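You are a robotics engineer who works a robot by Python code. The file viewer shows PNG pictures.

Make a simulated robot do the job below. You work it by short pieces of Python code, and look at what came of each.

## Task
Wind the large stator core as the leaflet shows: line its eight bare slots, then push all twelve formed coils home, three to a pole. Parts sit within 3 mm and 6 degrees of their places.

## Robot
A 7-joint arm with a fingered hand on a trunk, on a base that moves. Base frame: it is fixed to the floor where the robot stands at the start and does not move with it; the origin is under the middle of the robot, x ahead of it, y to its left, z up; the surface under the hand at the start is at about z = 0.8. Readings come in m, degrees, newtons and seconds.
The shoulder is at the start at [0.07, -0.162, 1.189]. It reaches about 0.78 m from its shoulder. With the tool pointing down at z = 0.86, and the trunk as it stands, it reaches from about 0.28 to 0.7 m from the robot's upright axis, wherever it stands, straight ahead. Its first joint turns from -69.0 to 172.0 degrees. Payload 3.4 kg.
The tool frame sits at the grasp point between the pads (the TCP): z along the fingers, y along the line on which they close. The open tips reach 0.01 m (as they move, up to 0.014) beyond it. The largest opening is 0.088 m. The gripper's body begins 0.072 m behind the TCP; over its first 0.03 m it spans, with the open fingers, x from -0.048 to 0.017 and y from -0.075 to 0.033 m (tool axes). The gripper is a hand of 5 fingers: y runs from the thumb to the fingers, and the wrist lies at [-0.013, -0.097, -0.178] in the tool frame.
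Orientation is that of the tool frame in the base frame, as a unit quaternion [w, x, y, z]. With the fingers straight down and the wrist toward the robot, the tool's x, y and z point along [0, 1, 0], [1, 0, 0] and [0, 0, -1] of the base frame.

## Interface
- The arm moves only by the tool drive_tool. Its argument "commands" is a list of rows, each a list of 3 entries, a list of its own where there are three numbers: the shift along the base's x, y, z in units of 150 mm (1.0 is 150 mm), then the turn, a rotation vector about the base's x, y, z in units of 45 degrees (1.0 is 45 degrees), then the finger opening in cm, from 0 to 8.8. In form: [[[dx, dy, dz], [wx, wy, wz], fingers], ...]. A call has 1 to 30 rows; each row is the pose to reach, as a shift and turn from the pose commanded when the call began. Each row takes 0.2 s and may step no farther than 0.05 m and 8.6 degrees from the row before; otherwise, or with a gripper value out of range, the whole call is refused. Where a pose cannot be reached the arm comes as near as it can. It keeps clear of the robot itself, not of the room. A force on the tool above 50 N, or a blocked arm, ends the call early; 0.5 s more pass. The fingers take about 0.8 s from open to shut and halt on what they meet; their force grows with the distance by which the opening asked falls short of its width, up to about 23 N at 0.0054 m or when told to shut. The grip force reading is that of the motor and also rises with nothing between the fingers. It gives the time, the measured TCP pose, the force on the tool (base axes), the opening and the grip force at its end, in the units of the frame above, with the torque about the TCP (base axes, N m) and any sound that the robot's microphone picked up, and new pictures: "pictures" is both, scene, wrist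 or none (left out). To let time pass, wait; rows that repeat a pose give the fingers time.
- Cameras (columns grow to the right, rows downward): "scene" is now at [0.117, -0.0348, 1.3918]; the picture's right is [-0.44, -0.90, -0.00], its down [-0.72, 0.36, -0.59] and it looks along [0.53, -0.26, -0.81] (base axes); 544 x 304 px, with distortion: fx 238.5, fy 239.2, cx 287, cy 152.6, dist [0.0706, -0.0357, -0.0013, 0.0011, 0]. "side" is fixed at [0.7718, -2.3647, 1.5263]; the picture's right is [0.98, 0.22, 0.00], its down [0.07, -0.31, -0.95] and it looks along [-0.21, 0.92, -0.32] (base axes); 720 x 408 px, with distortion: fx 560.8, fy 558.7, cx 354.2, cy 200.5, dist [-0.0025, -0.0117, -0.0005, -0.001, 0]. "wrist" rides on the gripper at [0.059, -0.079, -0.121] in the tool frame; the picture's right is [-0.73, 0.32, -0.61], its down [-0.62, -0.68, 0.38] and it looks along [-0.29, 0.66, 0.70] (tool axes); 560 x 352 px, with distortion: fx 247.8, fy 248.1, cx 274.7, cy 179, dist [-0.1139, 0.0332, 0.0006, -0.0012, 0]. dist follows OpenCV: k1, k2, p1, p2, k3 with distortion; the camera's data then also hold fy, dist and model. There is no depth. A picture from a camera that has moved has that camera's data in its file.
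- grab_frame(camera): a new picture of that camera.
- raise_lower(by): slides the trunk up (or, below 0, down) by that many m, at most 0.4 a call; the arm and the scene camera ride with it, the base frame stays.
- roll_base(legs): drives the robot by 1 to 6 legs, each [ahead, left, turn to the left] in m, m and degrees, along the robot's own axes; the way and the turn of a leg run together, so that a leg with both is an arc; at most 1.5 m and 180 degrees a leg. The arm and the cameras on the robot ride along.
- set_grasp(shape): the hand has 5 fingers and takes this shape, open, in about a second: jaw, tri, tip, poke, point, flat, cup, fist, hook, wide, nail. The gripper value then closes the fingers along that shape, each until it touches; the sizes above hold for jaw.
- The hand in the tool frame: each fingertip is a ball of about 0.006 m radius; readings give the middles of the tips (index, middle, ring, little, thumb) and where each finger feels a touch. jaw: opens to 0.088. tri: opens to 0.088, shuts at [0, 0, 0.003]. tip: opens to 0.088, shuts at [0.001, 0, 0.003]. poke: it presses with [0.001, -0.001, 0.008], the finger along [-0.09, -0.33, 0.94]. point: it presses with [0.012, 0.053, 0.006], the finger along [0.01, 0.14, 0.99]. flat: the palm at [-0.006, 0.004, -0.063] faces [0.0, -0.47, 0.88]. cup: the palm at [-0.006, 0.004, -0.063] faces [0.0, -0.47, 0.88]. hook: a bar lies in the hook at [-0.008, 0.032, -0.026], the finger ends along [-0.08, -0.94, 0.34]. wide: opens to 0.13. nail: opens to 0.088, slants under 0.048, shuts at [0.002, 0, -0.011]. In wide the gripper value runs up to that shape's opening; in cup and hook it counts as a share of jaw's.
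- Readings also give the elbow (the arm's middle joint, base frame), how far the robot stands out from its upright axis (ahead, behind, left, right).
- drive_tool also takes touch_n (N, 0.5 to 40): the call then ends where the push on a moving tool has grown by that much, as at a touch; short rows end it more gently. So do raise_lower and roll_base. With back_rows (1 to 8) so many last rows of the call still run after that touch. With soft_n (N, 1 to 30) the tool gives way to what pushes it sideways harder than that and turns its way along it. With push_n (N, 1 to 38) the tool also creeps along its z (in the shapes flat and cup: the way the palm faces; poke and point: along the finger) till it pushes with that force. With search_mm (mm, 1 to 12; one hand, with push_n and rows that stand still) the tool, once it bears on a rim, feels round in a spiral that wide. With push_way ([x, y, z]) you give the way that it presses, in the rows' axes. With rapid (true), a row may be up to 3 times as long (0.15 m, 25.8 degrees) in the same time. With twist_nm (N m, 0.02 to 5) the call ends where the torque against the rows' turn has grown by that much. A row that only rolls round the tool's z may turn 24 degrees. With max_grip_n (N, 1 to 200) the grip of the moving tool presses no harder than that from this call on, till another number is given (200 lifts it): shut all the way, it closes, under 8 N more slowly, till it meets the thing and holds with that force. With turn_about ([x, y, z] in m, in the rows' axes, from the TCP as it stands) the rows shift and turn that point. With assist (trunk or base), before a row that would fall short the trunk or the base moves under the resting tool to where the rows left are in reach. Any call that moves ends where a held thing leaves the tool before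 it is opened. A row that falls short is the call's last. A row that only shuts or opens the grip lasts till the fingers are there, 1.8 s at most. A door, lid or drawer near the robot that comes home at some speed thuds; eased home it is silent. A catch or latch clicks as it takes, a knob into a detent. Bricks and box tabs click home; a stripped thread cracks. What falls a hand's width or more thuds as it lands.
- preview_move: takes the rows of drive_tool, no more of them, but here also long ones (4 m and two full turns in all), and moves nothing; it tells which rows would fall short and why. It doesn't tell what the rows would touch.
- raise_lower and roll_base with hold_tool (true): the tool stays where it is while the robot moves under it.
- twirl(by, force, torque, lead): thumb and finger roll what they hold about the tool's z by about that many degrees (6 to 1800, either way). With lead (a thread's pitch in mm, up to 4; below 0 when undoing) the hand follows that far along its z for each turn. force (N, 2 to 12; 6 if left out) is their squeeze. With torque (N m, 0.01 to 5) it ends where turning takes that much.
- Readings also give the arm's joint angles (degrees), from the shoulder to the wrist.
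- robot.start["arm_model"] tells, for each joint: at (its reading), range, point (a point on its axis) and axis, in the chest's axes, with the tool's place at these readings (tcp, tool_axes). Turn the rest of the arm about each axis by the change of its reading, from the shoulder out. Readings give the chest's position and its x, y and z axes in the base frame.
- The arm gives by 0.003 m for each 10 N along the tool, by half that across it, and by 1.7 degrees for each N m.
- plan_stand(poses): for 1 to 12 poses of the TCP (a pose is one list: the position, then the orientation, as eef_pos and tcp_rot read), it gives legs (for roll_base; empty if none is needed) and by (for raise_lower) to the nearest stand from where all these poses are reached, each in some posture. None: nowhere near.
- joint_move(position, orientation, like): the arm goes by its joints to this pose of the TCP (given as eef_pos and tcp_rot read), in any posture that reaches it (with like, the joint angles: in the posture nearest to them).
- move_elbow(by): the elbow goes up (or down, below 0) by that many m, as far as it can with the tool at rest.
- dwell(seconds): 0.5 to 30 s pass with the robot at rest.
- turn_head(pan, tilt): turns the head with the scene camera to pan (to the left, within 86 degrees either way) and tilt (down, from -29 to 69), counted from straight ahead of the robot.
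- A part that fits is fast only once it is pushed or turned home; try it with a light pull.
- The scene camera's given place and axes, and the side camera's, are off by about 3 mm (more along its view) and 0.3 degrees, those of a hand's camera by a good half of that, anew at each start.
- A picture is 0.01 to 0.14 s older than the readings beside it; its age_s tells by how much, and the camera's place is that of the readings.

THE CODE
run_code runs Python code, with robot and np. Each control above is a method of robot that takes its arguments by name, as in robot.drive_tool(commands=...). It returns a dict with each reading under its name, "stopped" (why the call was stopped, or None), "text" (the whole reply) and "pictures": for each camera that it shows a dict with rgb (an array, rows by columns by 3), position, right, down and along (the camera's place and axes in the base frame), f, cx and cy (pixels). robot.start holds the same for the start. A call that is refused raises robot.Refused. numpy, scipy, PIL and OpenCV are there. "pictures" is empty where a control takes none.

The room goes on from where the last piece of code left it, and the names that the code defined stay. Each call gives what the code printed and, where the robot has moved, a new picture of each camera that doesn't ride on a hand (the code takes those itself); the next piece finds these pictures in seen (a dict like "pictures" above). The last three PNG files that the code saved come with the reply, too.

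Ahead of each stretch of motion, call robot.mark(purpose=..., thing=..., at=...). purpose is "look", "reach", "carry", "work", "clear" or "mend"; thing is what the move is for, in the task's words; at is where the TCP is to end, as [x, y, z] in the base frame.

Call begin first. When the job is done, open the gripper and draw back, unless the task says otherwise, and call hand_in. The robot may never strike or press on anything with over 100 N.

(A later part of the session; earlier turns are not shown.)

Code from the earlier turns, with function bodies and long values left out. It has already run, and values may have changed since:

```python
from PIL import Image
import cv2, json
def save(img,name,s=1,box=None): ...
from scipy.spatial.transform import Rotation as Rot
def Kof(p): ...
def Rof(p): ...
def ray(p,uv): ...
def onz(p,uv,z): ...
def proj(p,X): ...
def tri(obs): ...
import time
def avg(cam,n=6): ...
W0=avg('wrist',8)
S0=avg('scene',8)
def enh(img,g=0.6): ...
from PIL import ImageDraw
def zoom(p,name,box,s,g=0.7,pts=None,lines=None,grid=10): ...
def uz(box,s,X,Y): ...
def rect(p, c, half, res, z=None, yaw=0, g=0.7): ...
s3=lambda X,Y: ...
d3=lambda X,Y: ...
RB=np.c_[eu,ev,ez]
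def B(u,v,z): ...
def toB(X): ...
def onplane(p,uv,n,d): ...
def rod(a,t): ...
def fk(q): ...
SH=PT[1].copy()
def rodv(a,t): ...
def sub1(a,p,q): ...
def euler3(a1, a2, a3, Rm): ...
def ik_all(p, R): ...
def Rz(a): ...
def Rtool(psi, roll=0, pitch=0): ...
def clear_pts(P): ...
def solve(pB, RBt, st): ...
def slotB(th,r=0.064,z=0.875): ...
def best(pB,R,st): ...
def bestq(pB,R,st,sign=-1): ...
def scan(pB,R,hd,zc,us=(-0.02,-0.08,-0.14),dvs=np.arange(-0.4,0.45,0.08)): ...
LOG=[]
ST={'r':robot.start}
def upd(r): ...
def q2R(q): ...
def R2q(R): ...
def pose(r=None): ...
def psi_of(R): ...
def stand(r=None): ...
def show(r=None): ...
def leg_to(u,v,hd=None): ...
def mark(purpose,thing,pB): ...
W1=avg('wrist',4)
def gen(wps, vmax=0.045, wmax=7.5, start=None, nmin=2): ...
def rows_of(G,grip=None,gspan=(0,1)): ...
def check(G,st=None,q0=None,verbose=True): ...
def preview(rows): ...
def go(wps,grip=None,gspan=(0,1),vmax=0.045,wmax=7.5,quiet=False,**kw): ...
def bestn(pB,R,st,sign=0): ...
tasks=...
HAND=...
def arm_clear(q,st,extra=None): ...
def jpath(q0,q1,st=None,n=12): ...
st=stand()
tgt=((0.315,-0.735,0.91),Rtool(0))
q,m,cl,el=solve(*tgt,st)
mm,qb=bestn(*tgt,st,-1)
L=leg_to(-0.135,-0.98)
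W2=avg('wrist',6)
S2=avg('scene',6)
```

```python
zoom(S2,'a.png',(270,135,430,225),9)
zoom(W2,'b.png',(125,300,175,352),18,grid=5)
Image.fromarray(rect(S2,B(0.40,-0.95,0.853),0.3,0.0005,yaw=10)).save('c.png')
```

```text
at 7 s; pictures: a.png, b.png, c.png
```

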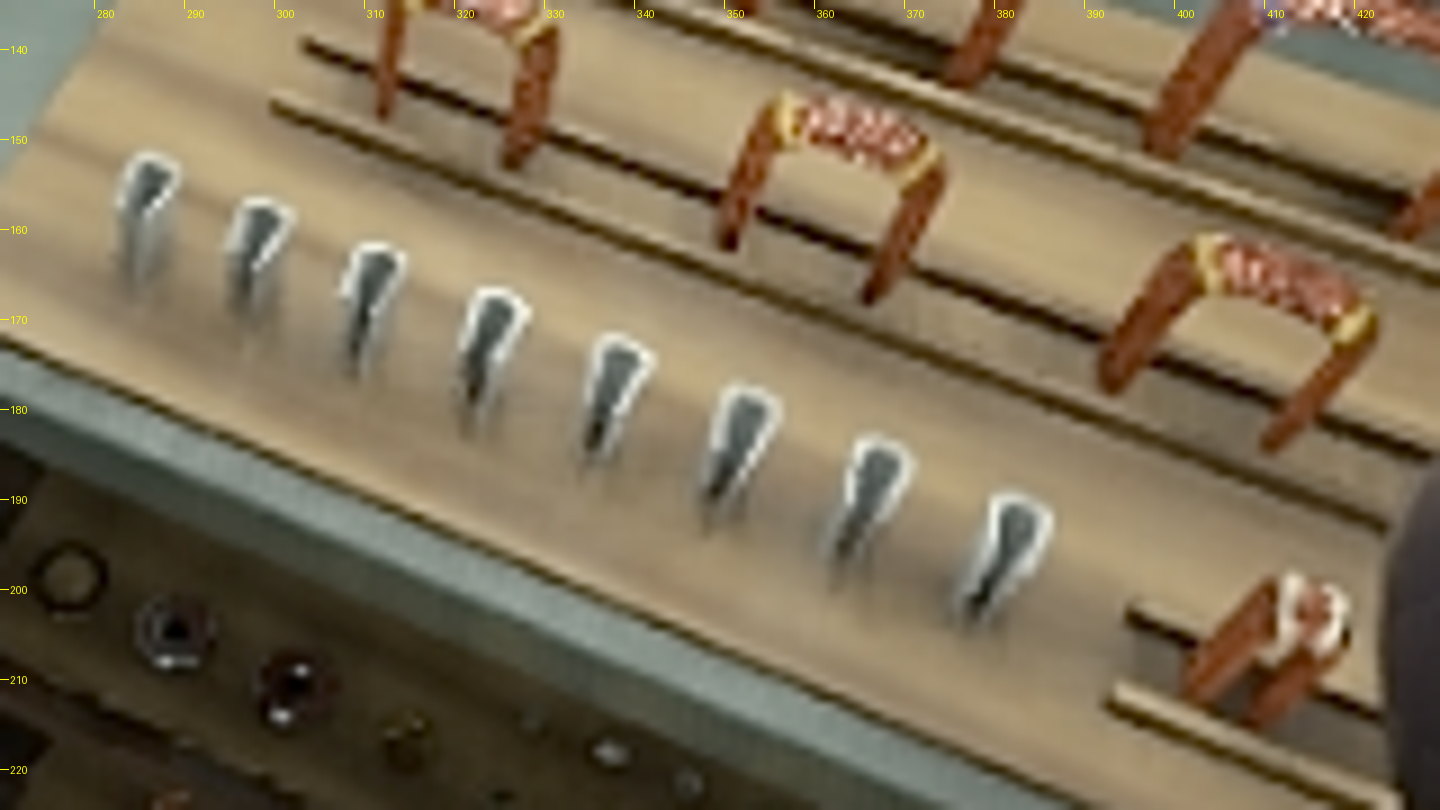

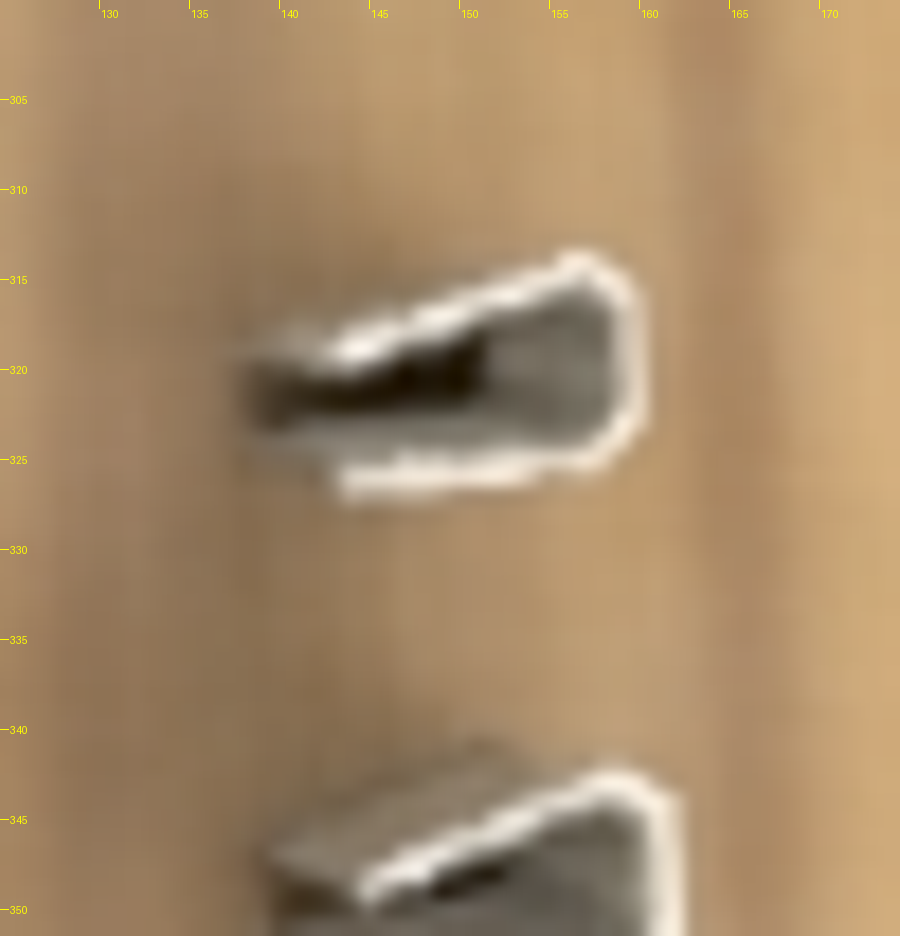

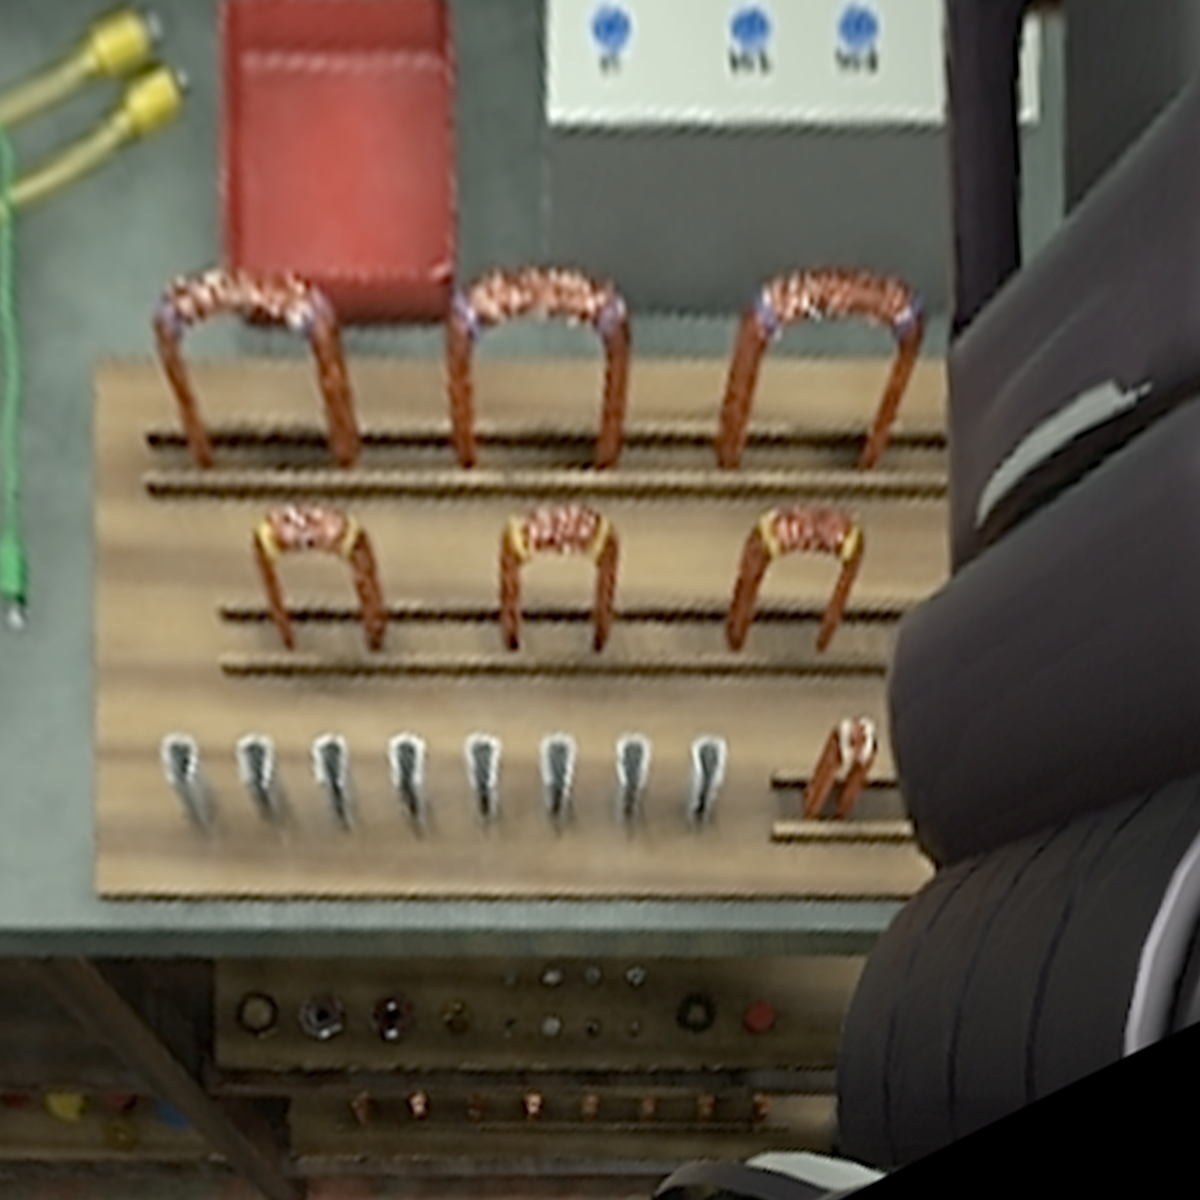

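```python
print(toB(onz(W2,(151.5,321.3),0.853)),toB(onz(S2,(285.8,155.0),0.853)))
wps=[((0.320,-0.738,0.93),Rtool(88)),((0.320,-0.738,0.878),Rtool(90))]
G=gen(wps); check(G)
if preview(rows_of(G,2.2)):
    mark('reach','slot liner 1',(0.32,-0.738,0.85))
    r=upd(robot.set_grasp(shape='tip')); print(r['fingertips'],r['gripper_width'])
    r=go(wps,2.2,(0,0.8)); print(r['fingertips'],r['elbow'])
    W3=avg('wrist',6); zoom(W3,'a.png',(0,0,560,352),2.5,grid=20); zoom(W3,'b.png',(150,180,330,340),8)
```

```text
[ 0.3188 -0.7328  0.853 ] [ 0.3204 -0.7395  0.853 ]
margin/step/clear [(7, 9, 16), (12, 5, 16), (17, 7, 16), (24, 8, 17), (24, 8, 17), (25, 7, 18), (28, 6, 18), (26, 4, 19), (28, 3, 19)] q [  90.   64. -119.  112.   63.  -28.   24.]
preview: every row is in reach
[[-0.0003, 0.0493, 0.002], [-0.0081, -0.0032, -0.0355], [-0.0204, -0.0064, -0.0423], [-0.0302, -0.0078, -0.0476], [-0.0005, -0.0499, 0.0004]] 0.083
t 11.0 stop None | p [ 0.3187 -0.7408  0.8797] psi 90.1 z [-0.    -0.002 -1.   ] | F [-1.   0.4 -0.3] | w 0.0217 gf 0.0 | q [86.6, 66.2, -111.9, 113.3, 64.7, -32.2, 21.0] | st [-0.122 -0.983 52.102  1.182]
    {"joints allow a turn about the tool's z of": [60.0, 0.0]}
[[-0.0002, 0.017, 0.0033], [-0.0067, -0.0026, -0.0391], [-0.0212, -0.0059, -0.0459], [-0.0318, -0.0072, -0.0519], [-0.0003, -0.0168, 0.0036]] [0.5335, -0.9992, 1.1596]
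at 11 s; pictures: scene, side, a.png, b.png
```

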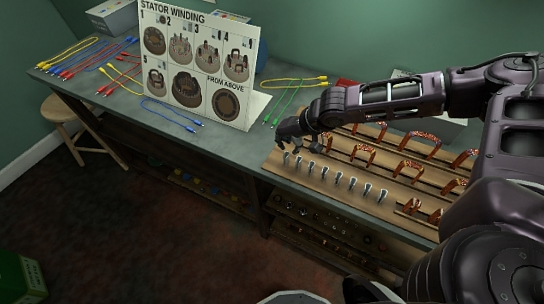

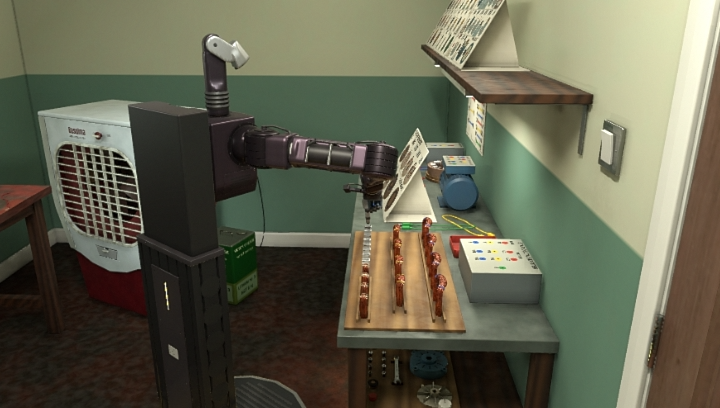

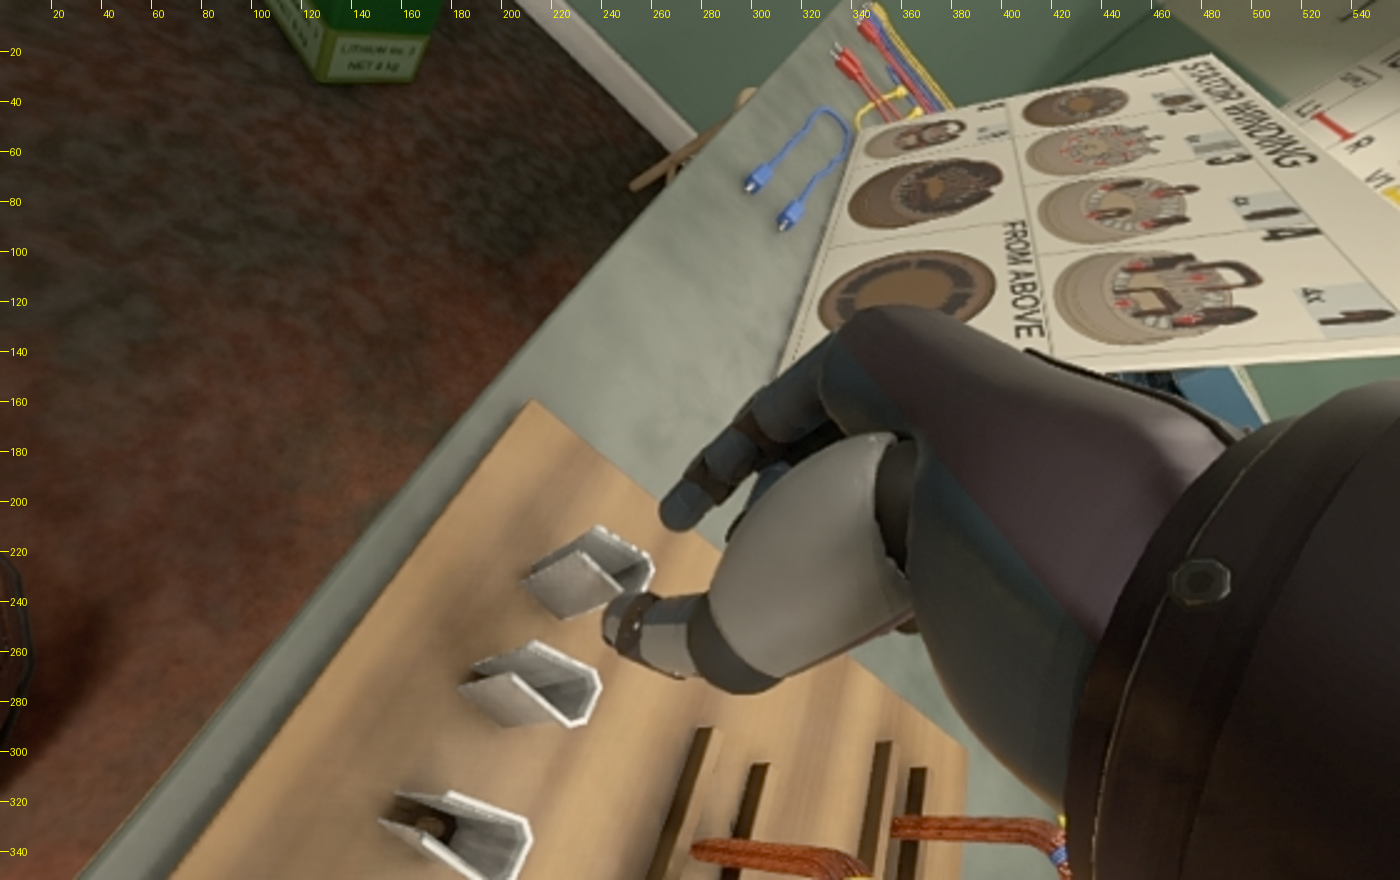

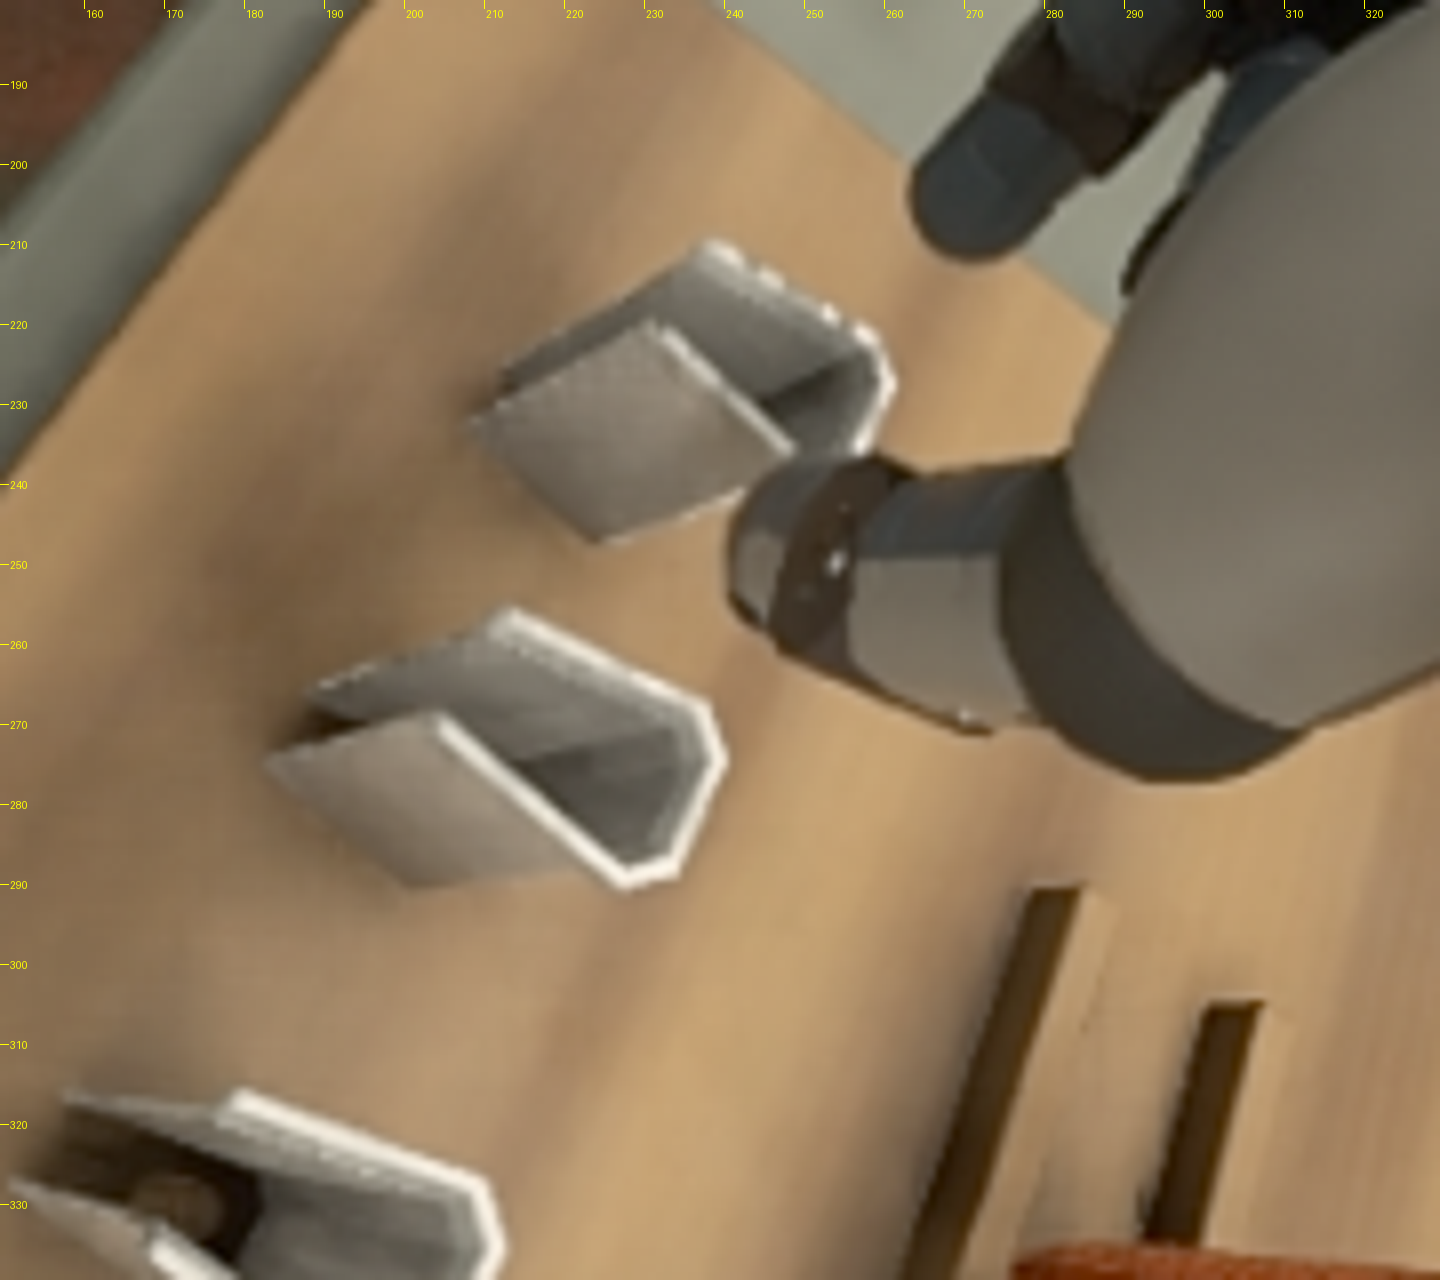

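```python
zoom(W3,'a.png',(178,250,246,296),22,g=1,grid=5)
zoom(W3,'b.png',(146,310,220,352),20,g=1,grid=5)
zoom(W3,'c.png',(202,190,284,262),16,g=1,grid=5)
ft=np.array(ST['r']['fingertips']); p_,R_=pose(); print(proj(W3,(ft@R_.T+p_)@RB.T))
print((toB(W3['position'])-p_)@R_, Rof(W3)@RB@R_)
```

```text
[[272.6488 204.0216]
 [318.9226 214.005 ]
 [346.2519 231.4952]
 [368.3708 242.1082]
 [253.8192 246.9478]]
[ 0.0579 -0.0808 -0.1204] [[-0.7277  0.3208 -0.6063]
 [-0.6214 -0.6826  0.3847]
 [-0.2904  0.6567  0.696 ]]
at 11 s; pictures: a.png, b.png, c.png
```

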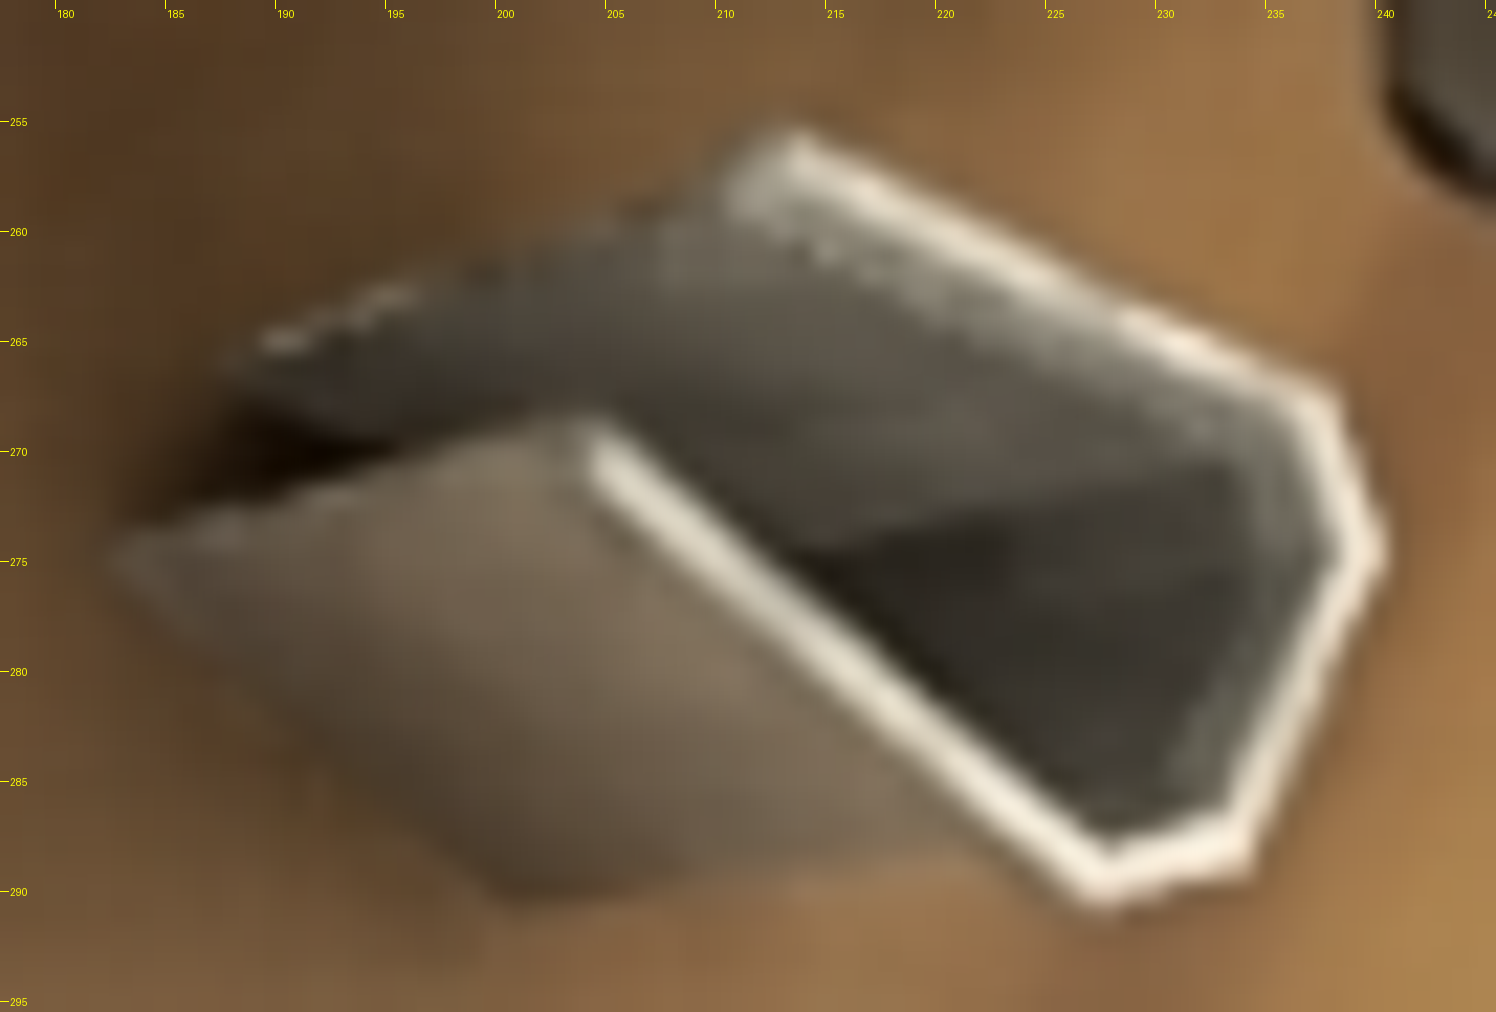

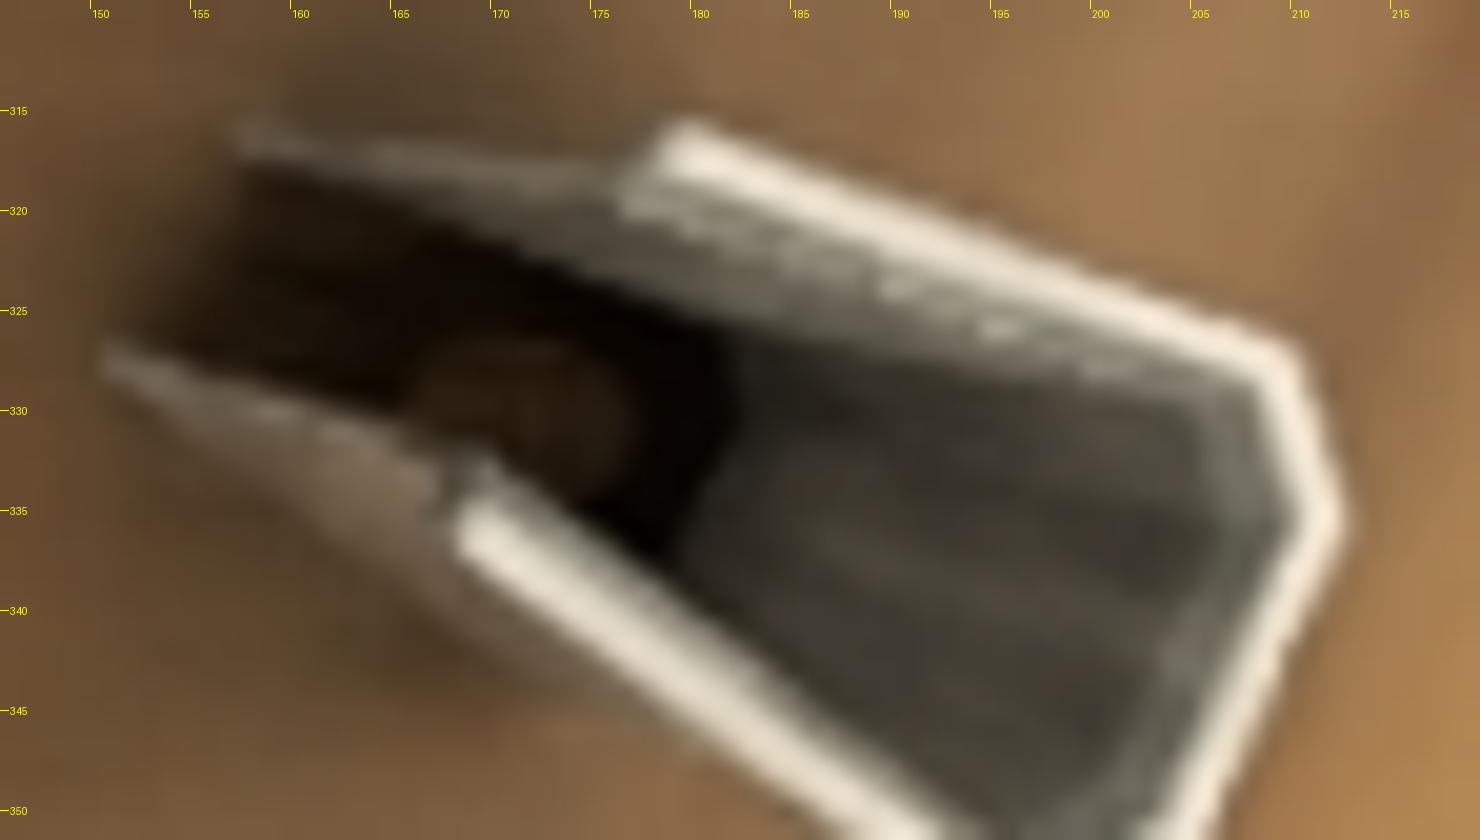

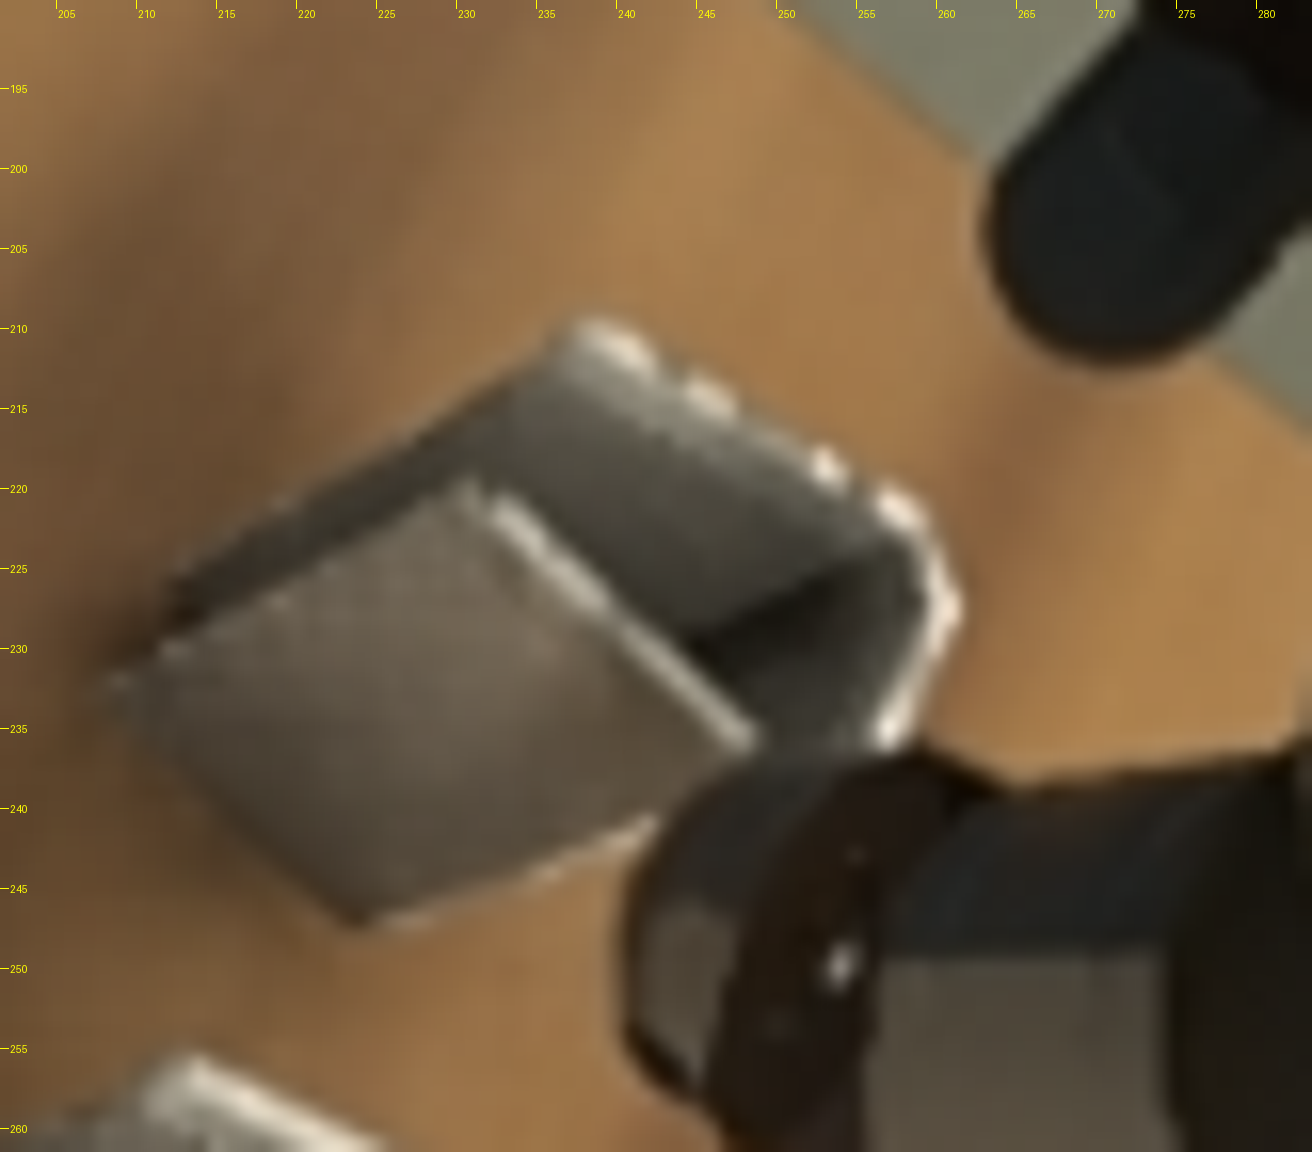

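```python
for Wp,r in ((W0,robot.start),(W1,LOG[0]),(W2,LOG[1]),(W3,LOG[-1])):
    Rt=q2R(r['tcp_rot']); print((np.array(Wp['position'])-r['eef_pos'])@Rt, np.degrees(Rot.from_matrix((Rof(Wp)@Rt)@(Rof(W0)@q2R(robot.start['tcp_rot'])).T).as_rotvec()))
for Wp,Sp in ((W0,S0),(W2,S2)): print(Rof(Sp)@(np.array(Wp['position'])-Sp['position']), Rot.from_matrix(Rof(Sp)@Rof(Wp).T).as_rotvec(degrees=True))
for r in [robot.start]+LOG: print(np.array(r['chest axes'])@(np.array(r['eef_pos'])-r['chest position']), fk(r['joint angles'])[0])
b2=(178,250); k=lambda X,Y:uz(b2,22,X,Y)
rim=[k(790,148),k(1312,405),k(1365,548),k(1233,850),k(1100,880),k(595,450)]
bot=[k(222,358),k(108,565),k(510,908)]
b3=(146,310); k3=lambda X,Y:uz(b3,20,X,Y)
rim3=[k3(675,150),k3(1275,368),k3(1322,520),k3(470,520)]; bot3=[k3(238,135),k3(100,362)]
for z in (0.850,0.854):
    a=toB(onz(W3,rim,z)); print(z); print(((a-a.mean(0))*1000)[:,:2].round(2).T,a.mean(0)); print(toB(onz(W3,rim3,z)))
for z in (0.806,0.810,0.814):
    print(z); print(((toB(onz(W3,bot,z))-a.mean(0))*1000)[:,:2].round(2).T); print(toB(onz(W3,bot3,z)))
bw2=(125,300); b1=(202,190)
print(tri([(W2,uz(bw2,18,340,350)),(W3,uz(b1,16,580,335))]))
print(tri([(W2,uz(bw2,18,340,482)),(W3,uz(b1,16,497,505))]))
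print(tri([(W2,uz(bw2,18,580,262)),(W3,uz(b1,16,905,510))]))
print(tri([(W2,uz(bw2,18,358,890)),(W3,rim[0])]))
print(tri([(W2,uz(bw2,18,615,782)),(W3,rim[1])]))
```

```text
[ 0.0582 -0.0792 -0.1219] [0. 0. 0.]
[ 0.0578 -0.078  -0.1212] [ 0.021   0.2756 -0.2333]
[ 0.0567 -0.0796 -0.1222] [0.0543 0.1223 0.0205]
[ 0.0579 -0.0808 -0.1204] [ 0.0609  0.0667 -0.1371]
[-0.0854 -0.1908  0.2887] [  9.6223   3.5497 -59.3109]
[-0.0857 -0.1905  0.2895] [  9.5044   3.5256 -59.2368]
[ 0.5234 -0.1568 -0.0381] [ 0.5231 -0.1544 -0.0379]
[ 0.5233 -0.1552 -0.0386] [ 0.5232 -0.1541 -0.0386]
[ 0.5248 -0.1551 -0.0395] [ 0.5232 -0.1541 -0.0386]
[ 0.5247 -0.1551 -0.0396] [ 0.5232 -0.1541 -0.0386]
[ 0.4624 -0.1994 -0.3017] [ 0.462  -0.1987 -0.3011]
0.85
[[-13.3    5.     8.54   8.64   5.22 -14.11]
 [  5.25   7.51   4.72  -4.91  -7.61  -4.96]] [ 0.3213 -0.7712  0.85  ]
[[ 0.3073 -0.8051  0.85  ]
 [ 0.3262 -0.8027  0.85  ]
 [ 0.3295 -0.8056  0.85  ]
 [ 0.3072 -0.815   0.85  ]]
0.854
[[-12.95   4.87   8.32   8.41   5.08 -13.73]
 [  5.11   7.31   4.6   -4.78  -7.41  -4.83]] [ 0.3197 -0.7726  0.854 ]
[[ 0.3061 -0.8055  0.854 ]
 [ 0.3245 -0.8032  0.854 ]
 [ 0.3277 -0.806   0.854 ]
 [ 0.3059 -0.8152  0.854 ]]
0.806
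[[-12.48 -12.22   6.21]
 [  5.37  -2.45  -5.16]]
[[ 0.307  -0.8063  0.806 ]
 [ 0.3069 -0.814   0.806 ]]
0.81
[[-13.43 -13.17   4.88]
 [  4.25  -3.41  -6.06]]
[[ 0.306  -0.8066  0.81  ]
 [ 0.3059 -0.8142  0.81  ]]
0.814
[[-14.38 -14.13   3.54]
 [  3.13  -4.36  -6.96]]
[[ 0.3051 -0.8069  0.814 ]
 [ 0.305  -0.8143  0.814 ]]
(array([ 0.4301, -0.6628,  0.8491]), [array([-0.4,  0. ]), array([0.5, 0.4])])
(array([ 0.4316, -0.6724,  0.8493]), [array([-0.1,  0. ]), array([0.1, 0.1])])
(array([ 0.4476, -0.657 ,  0.8497]), [array([-0.5, -0. ]), array([0.7, 0.6])])
(array([ 0.4363, -0.701 ,  0.8504]), [array([-0.,  0.]), array([0., 0.])])
(array([ 0.4545, -0.6954,  0.8498]), [array([-0.3, -0. ]), array([0.5, 0.5])])
at 11 s; pictures: none, as the robot has not moved
```

```python
from scipy.optimize import least_squares
from scipy.ndimage import map_coordinates, gaussian_filter
def camB(p):
    q=dict(p); R=Rof(p)@RB; q['position']=toB(p['position']); q['right'],q['down'],q['along']=R
    f=p.get('f32',p['rgb']).astype(np.float32)
    Y=f@np.array([.3,.55,.15],np.float32); g=lambda a:np.log(a+25)*60
    q['Y']=gaussian_filter(Y,0.5); q['C']=[gaussian_filter(g(Y),0.5),gaussian_filter((g(f[...,0])-g(f[...,2]))*1.3,0.7)]
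    return q
def visible(cam,X,quads,eps=0.0006):
    if quads is None or len(quads)==0: return np.ones(len(X),bool)
    T=np.concatenate([quads[:,[0,1,2]],quads[:,[0,2,3]]]); o=np.array(cam['position']); d=X-o; L=np.linalg.norm(d,axis=1); d=d/L[:,None]
    e1=T[:,1]-T[:,0]; e2=T[:,2]-T[:,0]; s=o-T[:,0]; n=np.cross(e1,e2); a=-(d@n.T); a[np.abs(a)<1e-14]=1e-14
    u=(d@np.cross(e2,s).T)/a; qv=np.cross(s,e1); v=(d@qv.T)/a; t=(np.sum(e2*qv,1))[None]/a
    hit=(u>0.0)&(v>0.0)&(u+v<1)&(t<L[:,None]-eps)&(t>0)
    return ~hit.any(1)
def measure(cam,uv,nrm,kind,rng):
    t=np.arange(-rng-1.5,rng+1.51,0.25); tg=np.c_[-nrm[:,1],nrm[:,0]]
    def prof(im):
        return np.mean([map_coordinates(im,[(uv[:,1]+k*tg[:,1])[:,None]+t*nrm[:,1:2],(uv[:,0]+k*tg[:,0])[:,None]+t*nrm[:,0:1]],order=1,mode='nearest') for k in (-0.8,0,0.8)],0)
    Y=prof(cam['Y']); Cs=[prof(c) for c in cam['C']]
    ridge=Y[:,6:-6]-0.5*(Y[:,:-12]+Y[:,12:])-0.25*np.abs(Y[:,:-12]-Y[:,12:])
    ridge=0.5*ridge+0.5*(Y[:,6:-6]-Y[:,6:-6].min(1,keepdims=True))*0.6
    step=np.sqrt(sum((c[:,9:-3]-c[:,3:-9])**2 for c in Cs))
    sc=np.where((kind==0)[:,None],ridge,step); tt=t[6:-6]
    sc=gaussian_filter(sc,(0,1)); i=np.argmax(sc*np.exp(-0.5*(tt/(1.3*rng))**2),1)
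    for _ in range(3):
        i=np.clip(i,1,len(tt)-2); r=np.arange(len(i)); i=i+(sc[r,i+1]>sc[r,i])*1-((sc[r,i-1]>sc[r,i])&(sc[r,i+1]<=sc[r,i]))*1
    ok=(i>0)&(i<len(tt)-1); i=np.clip(i,1,len(tt)-2); a,b,c=sc[r,i-1],sc[r,i],sc[r,i+1]
    off=tt[i]+0.25*np.clip(0.5*(a-c)/np.minimum(a-2*b+c,-1e-6),-1,1)
    w=np.clip(b/np.where(kind==0,25,10),0,1)*ok*(b>np.where(kind==0,6,2.0))
    return off,w
def seg(a,b,n,trim=0.08):
    t=np.linspace(trim,1-trim,n)[:,None]; a=np.array(a,float); b=np.array(b,float)
    return a+(b-a)*t,np.tile((b-a)/np.linalg.norm(b-a),(n,1))
def inmask(cam,uv):
    H,Wd=cam['Y'].shape; ok=(uv[:,0]>3)&(uv[:,0]<Wd-4)&(uv[:,1]>3)&(uv[:,1]<H-4)
    if cam.get('mask') is not None:
        ok&=~cam['mask'][np.clip(uv[:,1].round().astype(int),0,H-1),np.clip(uv[:,0].round().astype(int),0,Wd-1)]
    return ok
def efit(fn,x0,sig,rngs=(4,2.5,1.5,1.5),extra=None,fs=0.35):
    # fn(x,full)-> list of (cam, X, T, kind, quads, weight)
    x=np.array(x0,float); sig=np.array(sig,float); x0=x.copy()
    for rng in rngs:
        data=[]
        for cam,X,T,kind,quads,wt in fn(x,True):
            uv=proj(cam,X); d=proj(cam,X+T*1e-4)-uv; d/=np.linalg.norm(d,axis=1,keepdims=True)+1e-12; n=np.c_[-d[:,1],d[:,0]]
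            ok=visible(cam,X,quads)&inmask(cam,uv)&(np.broadcast_to(wt,len(X))>0)
            off,w=measure(cam,uv,n,kind,rng); w=w*ok*wt; k=w>0
            data.append((k,uv[k]+n[k]*off[k,None],n[k],w[k]))
        def res(z):
            xx=x0+z*sig; out=[]
            for (cam,X,*_),(k,tg,n,w) in zip(fn(xx,False),data): out.append(np.sum((proj(cam,X[k])-tg)*n,1)*np.sqrt(w))
            e=np.concatenate(out); s=max(fs,rng/5)
            e=np.sign(e)*s*np.sqrt(np.log1p((e/s)**2))
            return np.r_[e/0.5,z,extra(xx) if extra else []]
        so=least_squares(res,(x-x0)/sig,diff_step=None,x_scale=1.0,max_nfev=25); x=x0+so.x*sig
    n=sum(len(d[3]) for d in data); rms=np.sqrt(np.mean((so.fun[:n]*0.5)**2))
    sd=np.sqrt(np.diag(np.linalg.inv(so.jac.T@so.jac)))*sig
    return x,dict(n=n,rms=rms,sd=sd,data=data)
def overlay(fn,x,info,name,s=10,view=None,pad=10,g=0.8):
    L=fn(x,True); idx=range(len(L)) if view is None else view; cam=L[idx[0]][0]
    uv=np.vstack([proj(L[i][0],L[i][1])[visible(L[i][0],L[i][1],L[i][4])&(np.broadcast_to(L[i][5],len(L[i][1]))>0)] for i in idx])
    lo=np.maximum(uv.min(0)-pad,0).astype(int); hi=(uv.max(0)+pad).astype(int)
    s=min(s,1100/max(np.minimum(hi,cam['Y'].shape[::-1])-lo)); im=zoom(cam,None,(*lo,*hi),s,g); d=ImageDraw.Draw(im)
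    for q in uv:
        X,Y=(q-lo+.5)*s; d.ellipse([X-1.5,Y-1.5,X+1.5,Y+1.5],fill=(0,255,255))
    if info:
        for i in idx:
            for q in info['data'][i][1]:
                X,Y=(q-lo+.5)*s; d.ellipse([X-1,Y-1,X+1,Y+1],fill=(255,0,0))
    if name: im.save(name)
    return im
# liner: origin at top of rim, x outward, z up (mm)
LG=dict(fx=-13.7,fy=5.1,cx=5.1,cy=7.55,bx=8.6,by=4.8,H=39.5,wfx=-13.4,wfy=3.85,wcx=4.9,wcy=6.3,wbx=7.7,wby=4.0)
def liner_local(g,rim_only=False):
    rim=[(g['fx'],g['fy']),(g['cx'],g['cy']),(g['bx'],g['by']),(g['bx'],-g['by']),(g['cx'],-g['cy']),(g['fx'],-g['fy'])]
    wl=[(g['wfx'],g['wfy']),(g['wcx'],g['wcy']),(g['wbx'],g['wby']),(g['wbx'],-g['wby']),(g['wcx'],-g['wcy']),(g['wfx'],-g['wfy'])]
    X=[];T=[];K=[];ID=[];Q=[]; ns=[12,2,6,2,12]; H=g['H']
    for i in range(5):
        a,t=seg((*rim[i],0),(*rim[i+1],0),ns[i],0.08 if ns[i]>2 else 0.3); X+=[a];T+=[t];K+=[0]*len(a);ID+=[i]*len(a)
        Q.append([(*wl[i],-1),(*wl[i+1],-1),(*wl[i+1],-H),(*wl[i],-H)]); Q.append([(*rim[i],-0.3),(*rim[i+1],-0.3),(*wl[i+1],-2.5),(*wl[i],-2.5)])
        if not rim_only:
            a,t=seg((*wl[i],-H),(*wl[i+1],-H),ns[i],0.08 if ns[i]>2 else 0.3); X+=[a];T+=[t];K+=[1]*len(a);ID+=[10+i]*len(a)
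    if not rim_only:
        for i in range(6):
            a,t=seg((*wl[i],-4),(*wl[i],-H),16,0.04); X+=[a];T+=[t];K+=[1]*len(a);ID+=[20+i]*len(a)
    return np.vstack(X)/1000,np.vstack(T),np.array(K),np.array(ID),np.array(Q)/1000
def liner_view(cam,p,R,g=None,full=True,loc=None):
    X,T,K,ID,Q=loc or liner_local(g or LG)
    if not full: return (cam,X@R.T+p)
    c=R.T@(cam['position']-p); w=np.ones(len(X))
    nq=np.cross(Q[0::2,1]-Q[0::2,0],Q[0::2,3]-Q[0::2,0]); nq*=np.sign(np.sum(nq*Q[0::2,:2].mean(1)*[1,1,0],1))[:,None]
    facing=np.sum(nq*(c-Q[0::2].mean(1)),1)>0
    for i in range(1,5):
        if facing[i-1]==facing[i] or not(facing[i-1] or facing[i]): w[ID==20+i]=0
    return (cam,X@R.T+p,T@R.T,K,Q@R.T+p,w)
def polymask(poly,shape=(352,560)):
    m=np.zeros(shape,np.uint8); cv2.fillPoly(m,[np.array(poly,np.int32)],1); return m>0
C2,C3=camB(W2),camB(W3)
C3['mask']=polymask([(237,244),(247,234),(280,233),(300,180),(560,150),(560,352),(300,282),(245,266),(237,255)])
keys=list(LG)
def fn(x,full):
    g=dict(zip(keys,x[:13])); loc=liner_local(g); out=[]
    for j in range(3):
        out.append(liner_view(C3,np.array([x[14+3*j],x[15+3*j],x[13]]),Rz(x[16+3*j]),full=full,loc=loc))
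    for j in range(2):
        v=liner_view(C2,np.array([x[14+3*j],x[15+3*j],x[13]]),Rz(x[16+3*j]),full=full,loc=loc)
        out.append(v[:5]+(v[5]*(v[3]==0),) if full else v)
    return out
x0=list(LG.values())+[0.850,0.3213,-0.7335,0,0.3213,-0.7712,0,0.321,-0.810,0]
sg=[0.5,0.5,0.01,0.5,0.5,0.5,2,.7,.5,.7,.5,.3,.3,0.003]+[0.003,0.003,3]*3
t=time.time(); x,info=efit(fn,x0,sg,(2.5,1.5,1.5)); print(time.time()-t,info['n'],info['rms'])
print(dict(zip(keys,x[:13].round(2))),x[13:],info['sd'])
overlay(fn,x,info,'a.png',view=[0,1,2])
```

```text
3.0167438983917236 311 0.21543727823211106
{'fx': np.float64(-13.68), 'fy': np.float64(4.92), 'cx': np.float64(5.1), 'cy': np.float64(7.51), 'bx': np.float64(9.0), 'by': np.float64(4.96), 'H': np.float64(45.04), 'wfx': np.float64(-13.88), 'wfy': np.float64(3.16), 'wcx': np.float64(5.27), 'wcy': np.float64(6.33), 'wbx': np.float64(7.38), 'wby': np.float64(3.75)} [ 0.8497  0.3211 -0.7323  0.5239  0.321  -0.7713  0.0675  0.3207 -0.8102  0.1092] [0.4955 0.1106 0.01   0.0932 0.2399 0.282  0.3333 0.2491 0.0597 0.2997 0.1168 0.228  0.2417 0.0002 0.0003 0.0001 0.7017 0.0003 0.0001 0.5457 0.0003
 0.0001 0.4044]
at 11 s; pictures: a.png
```

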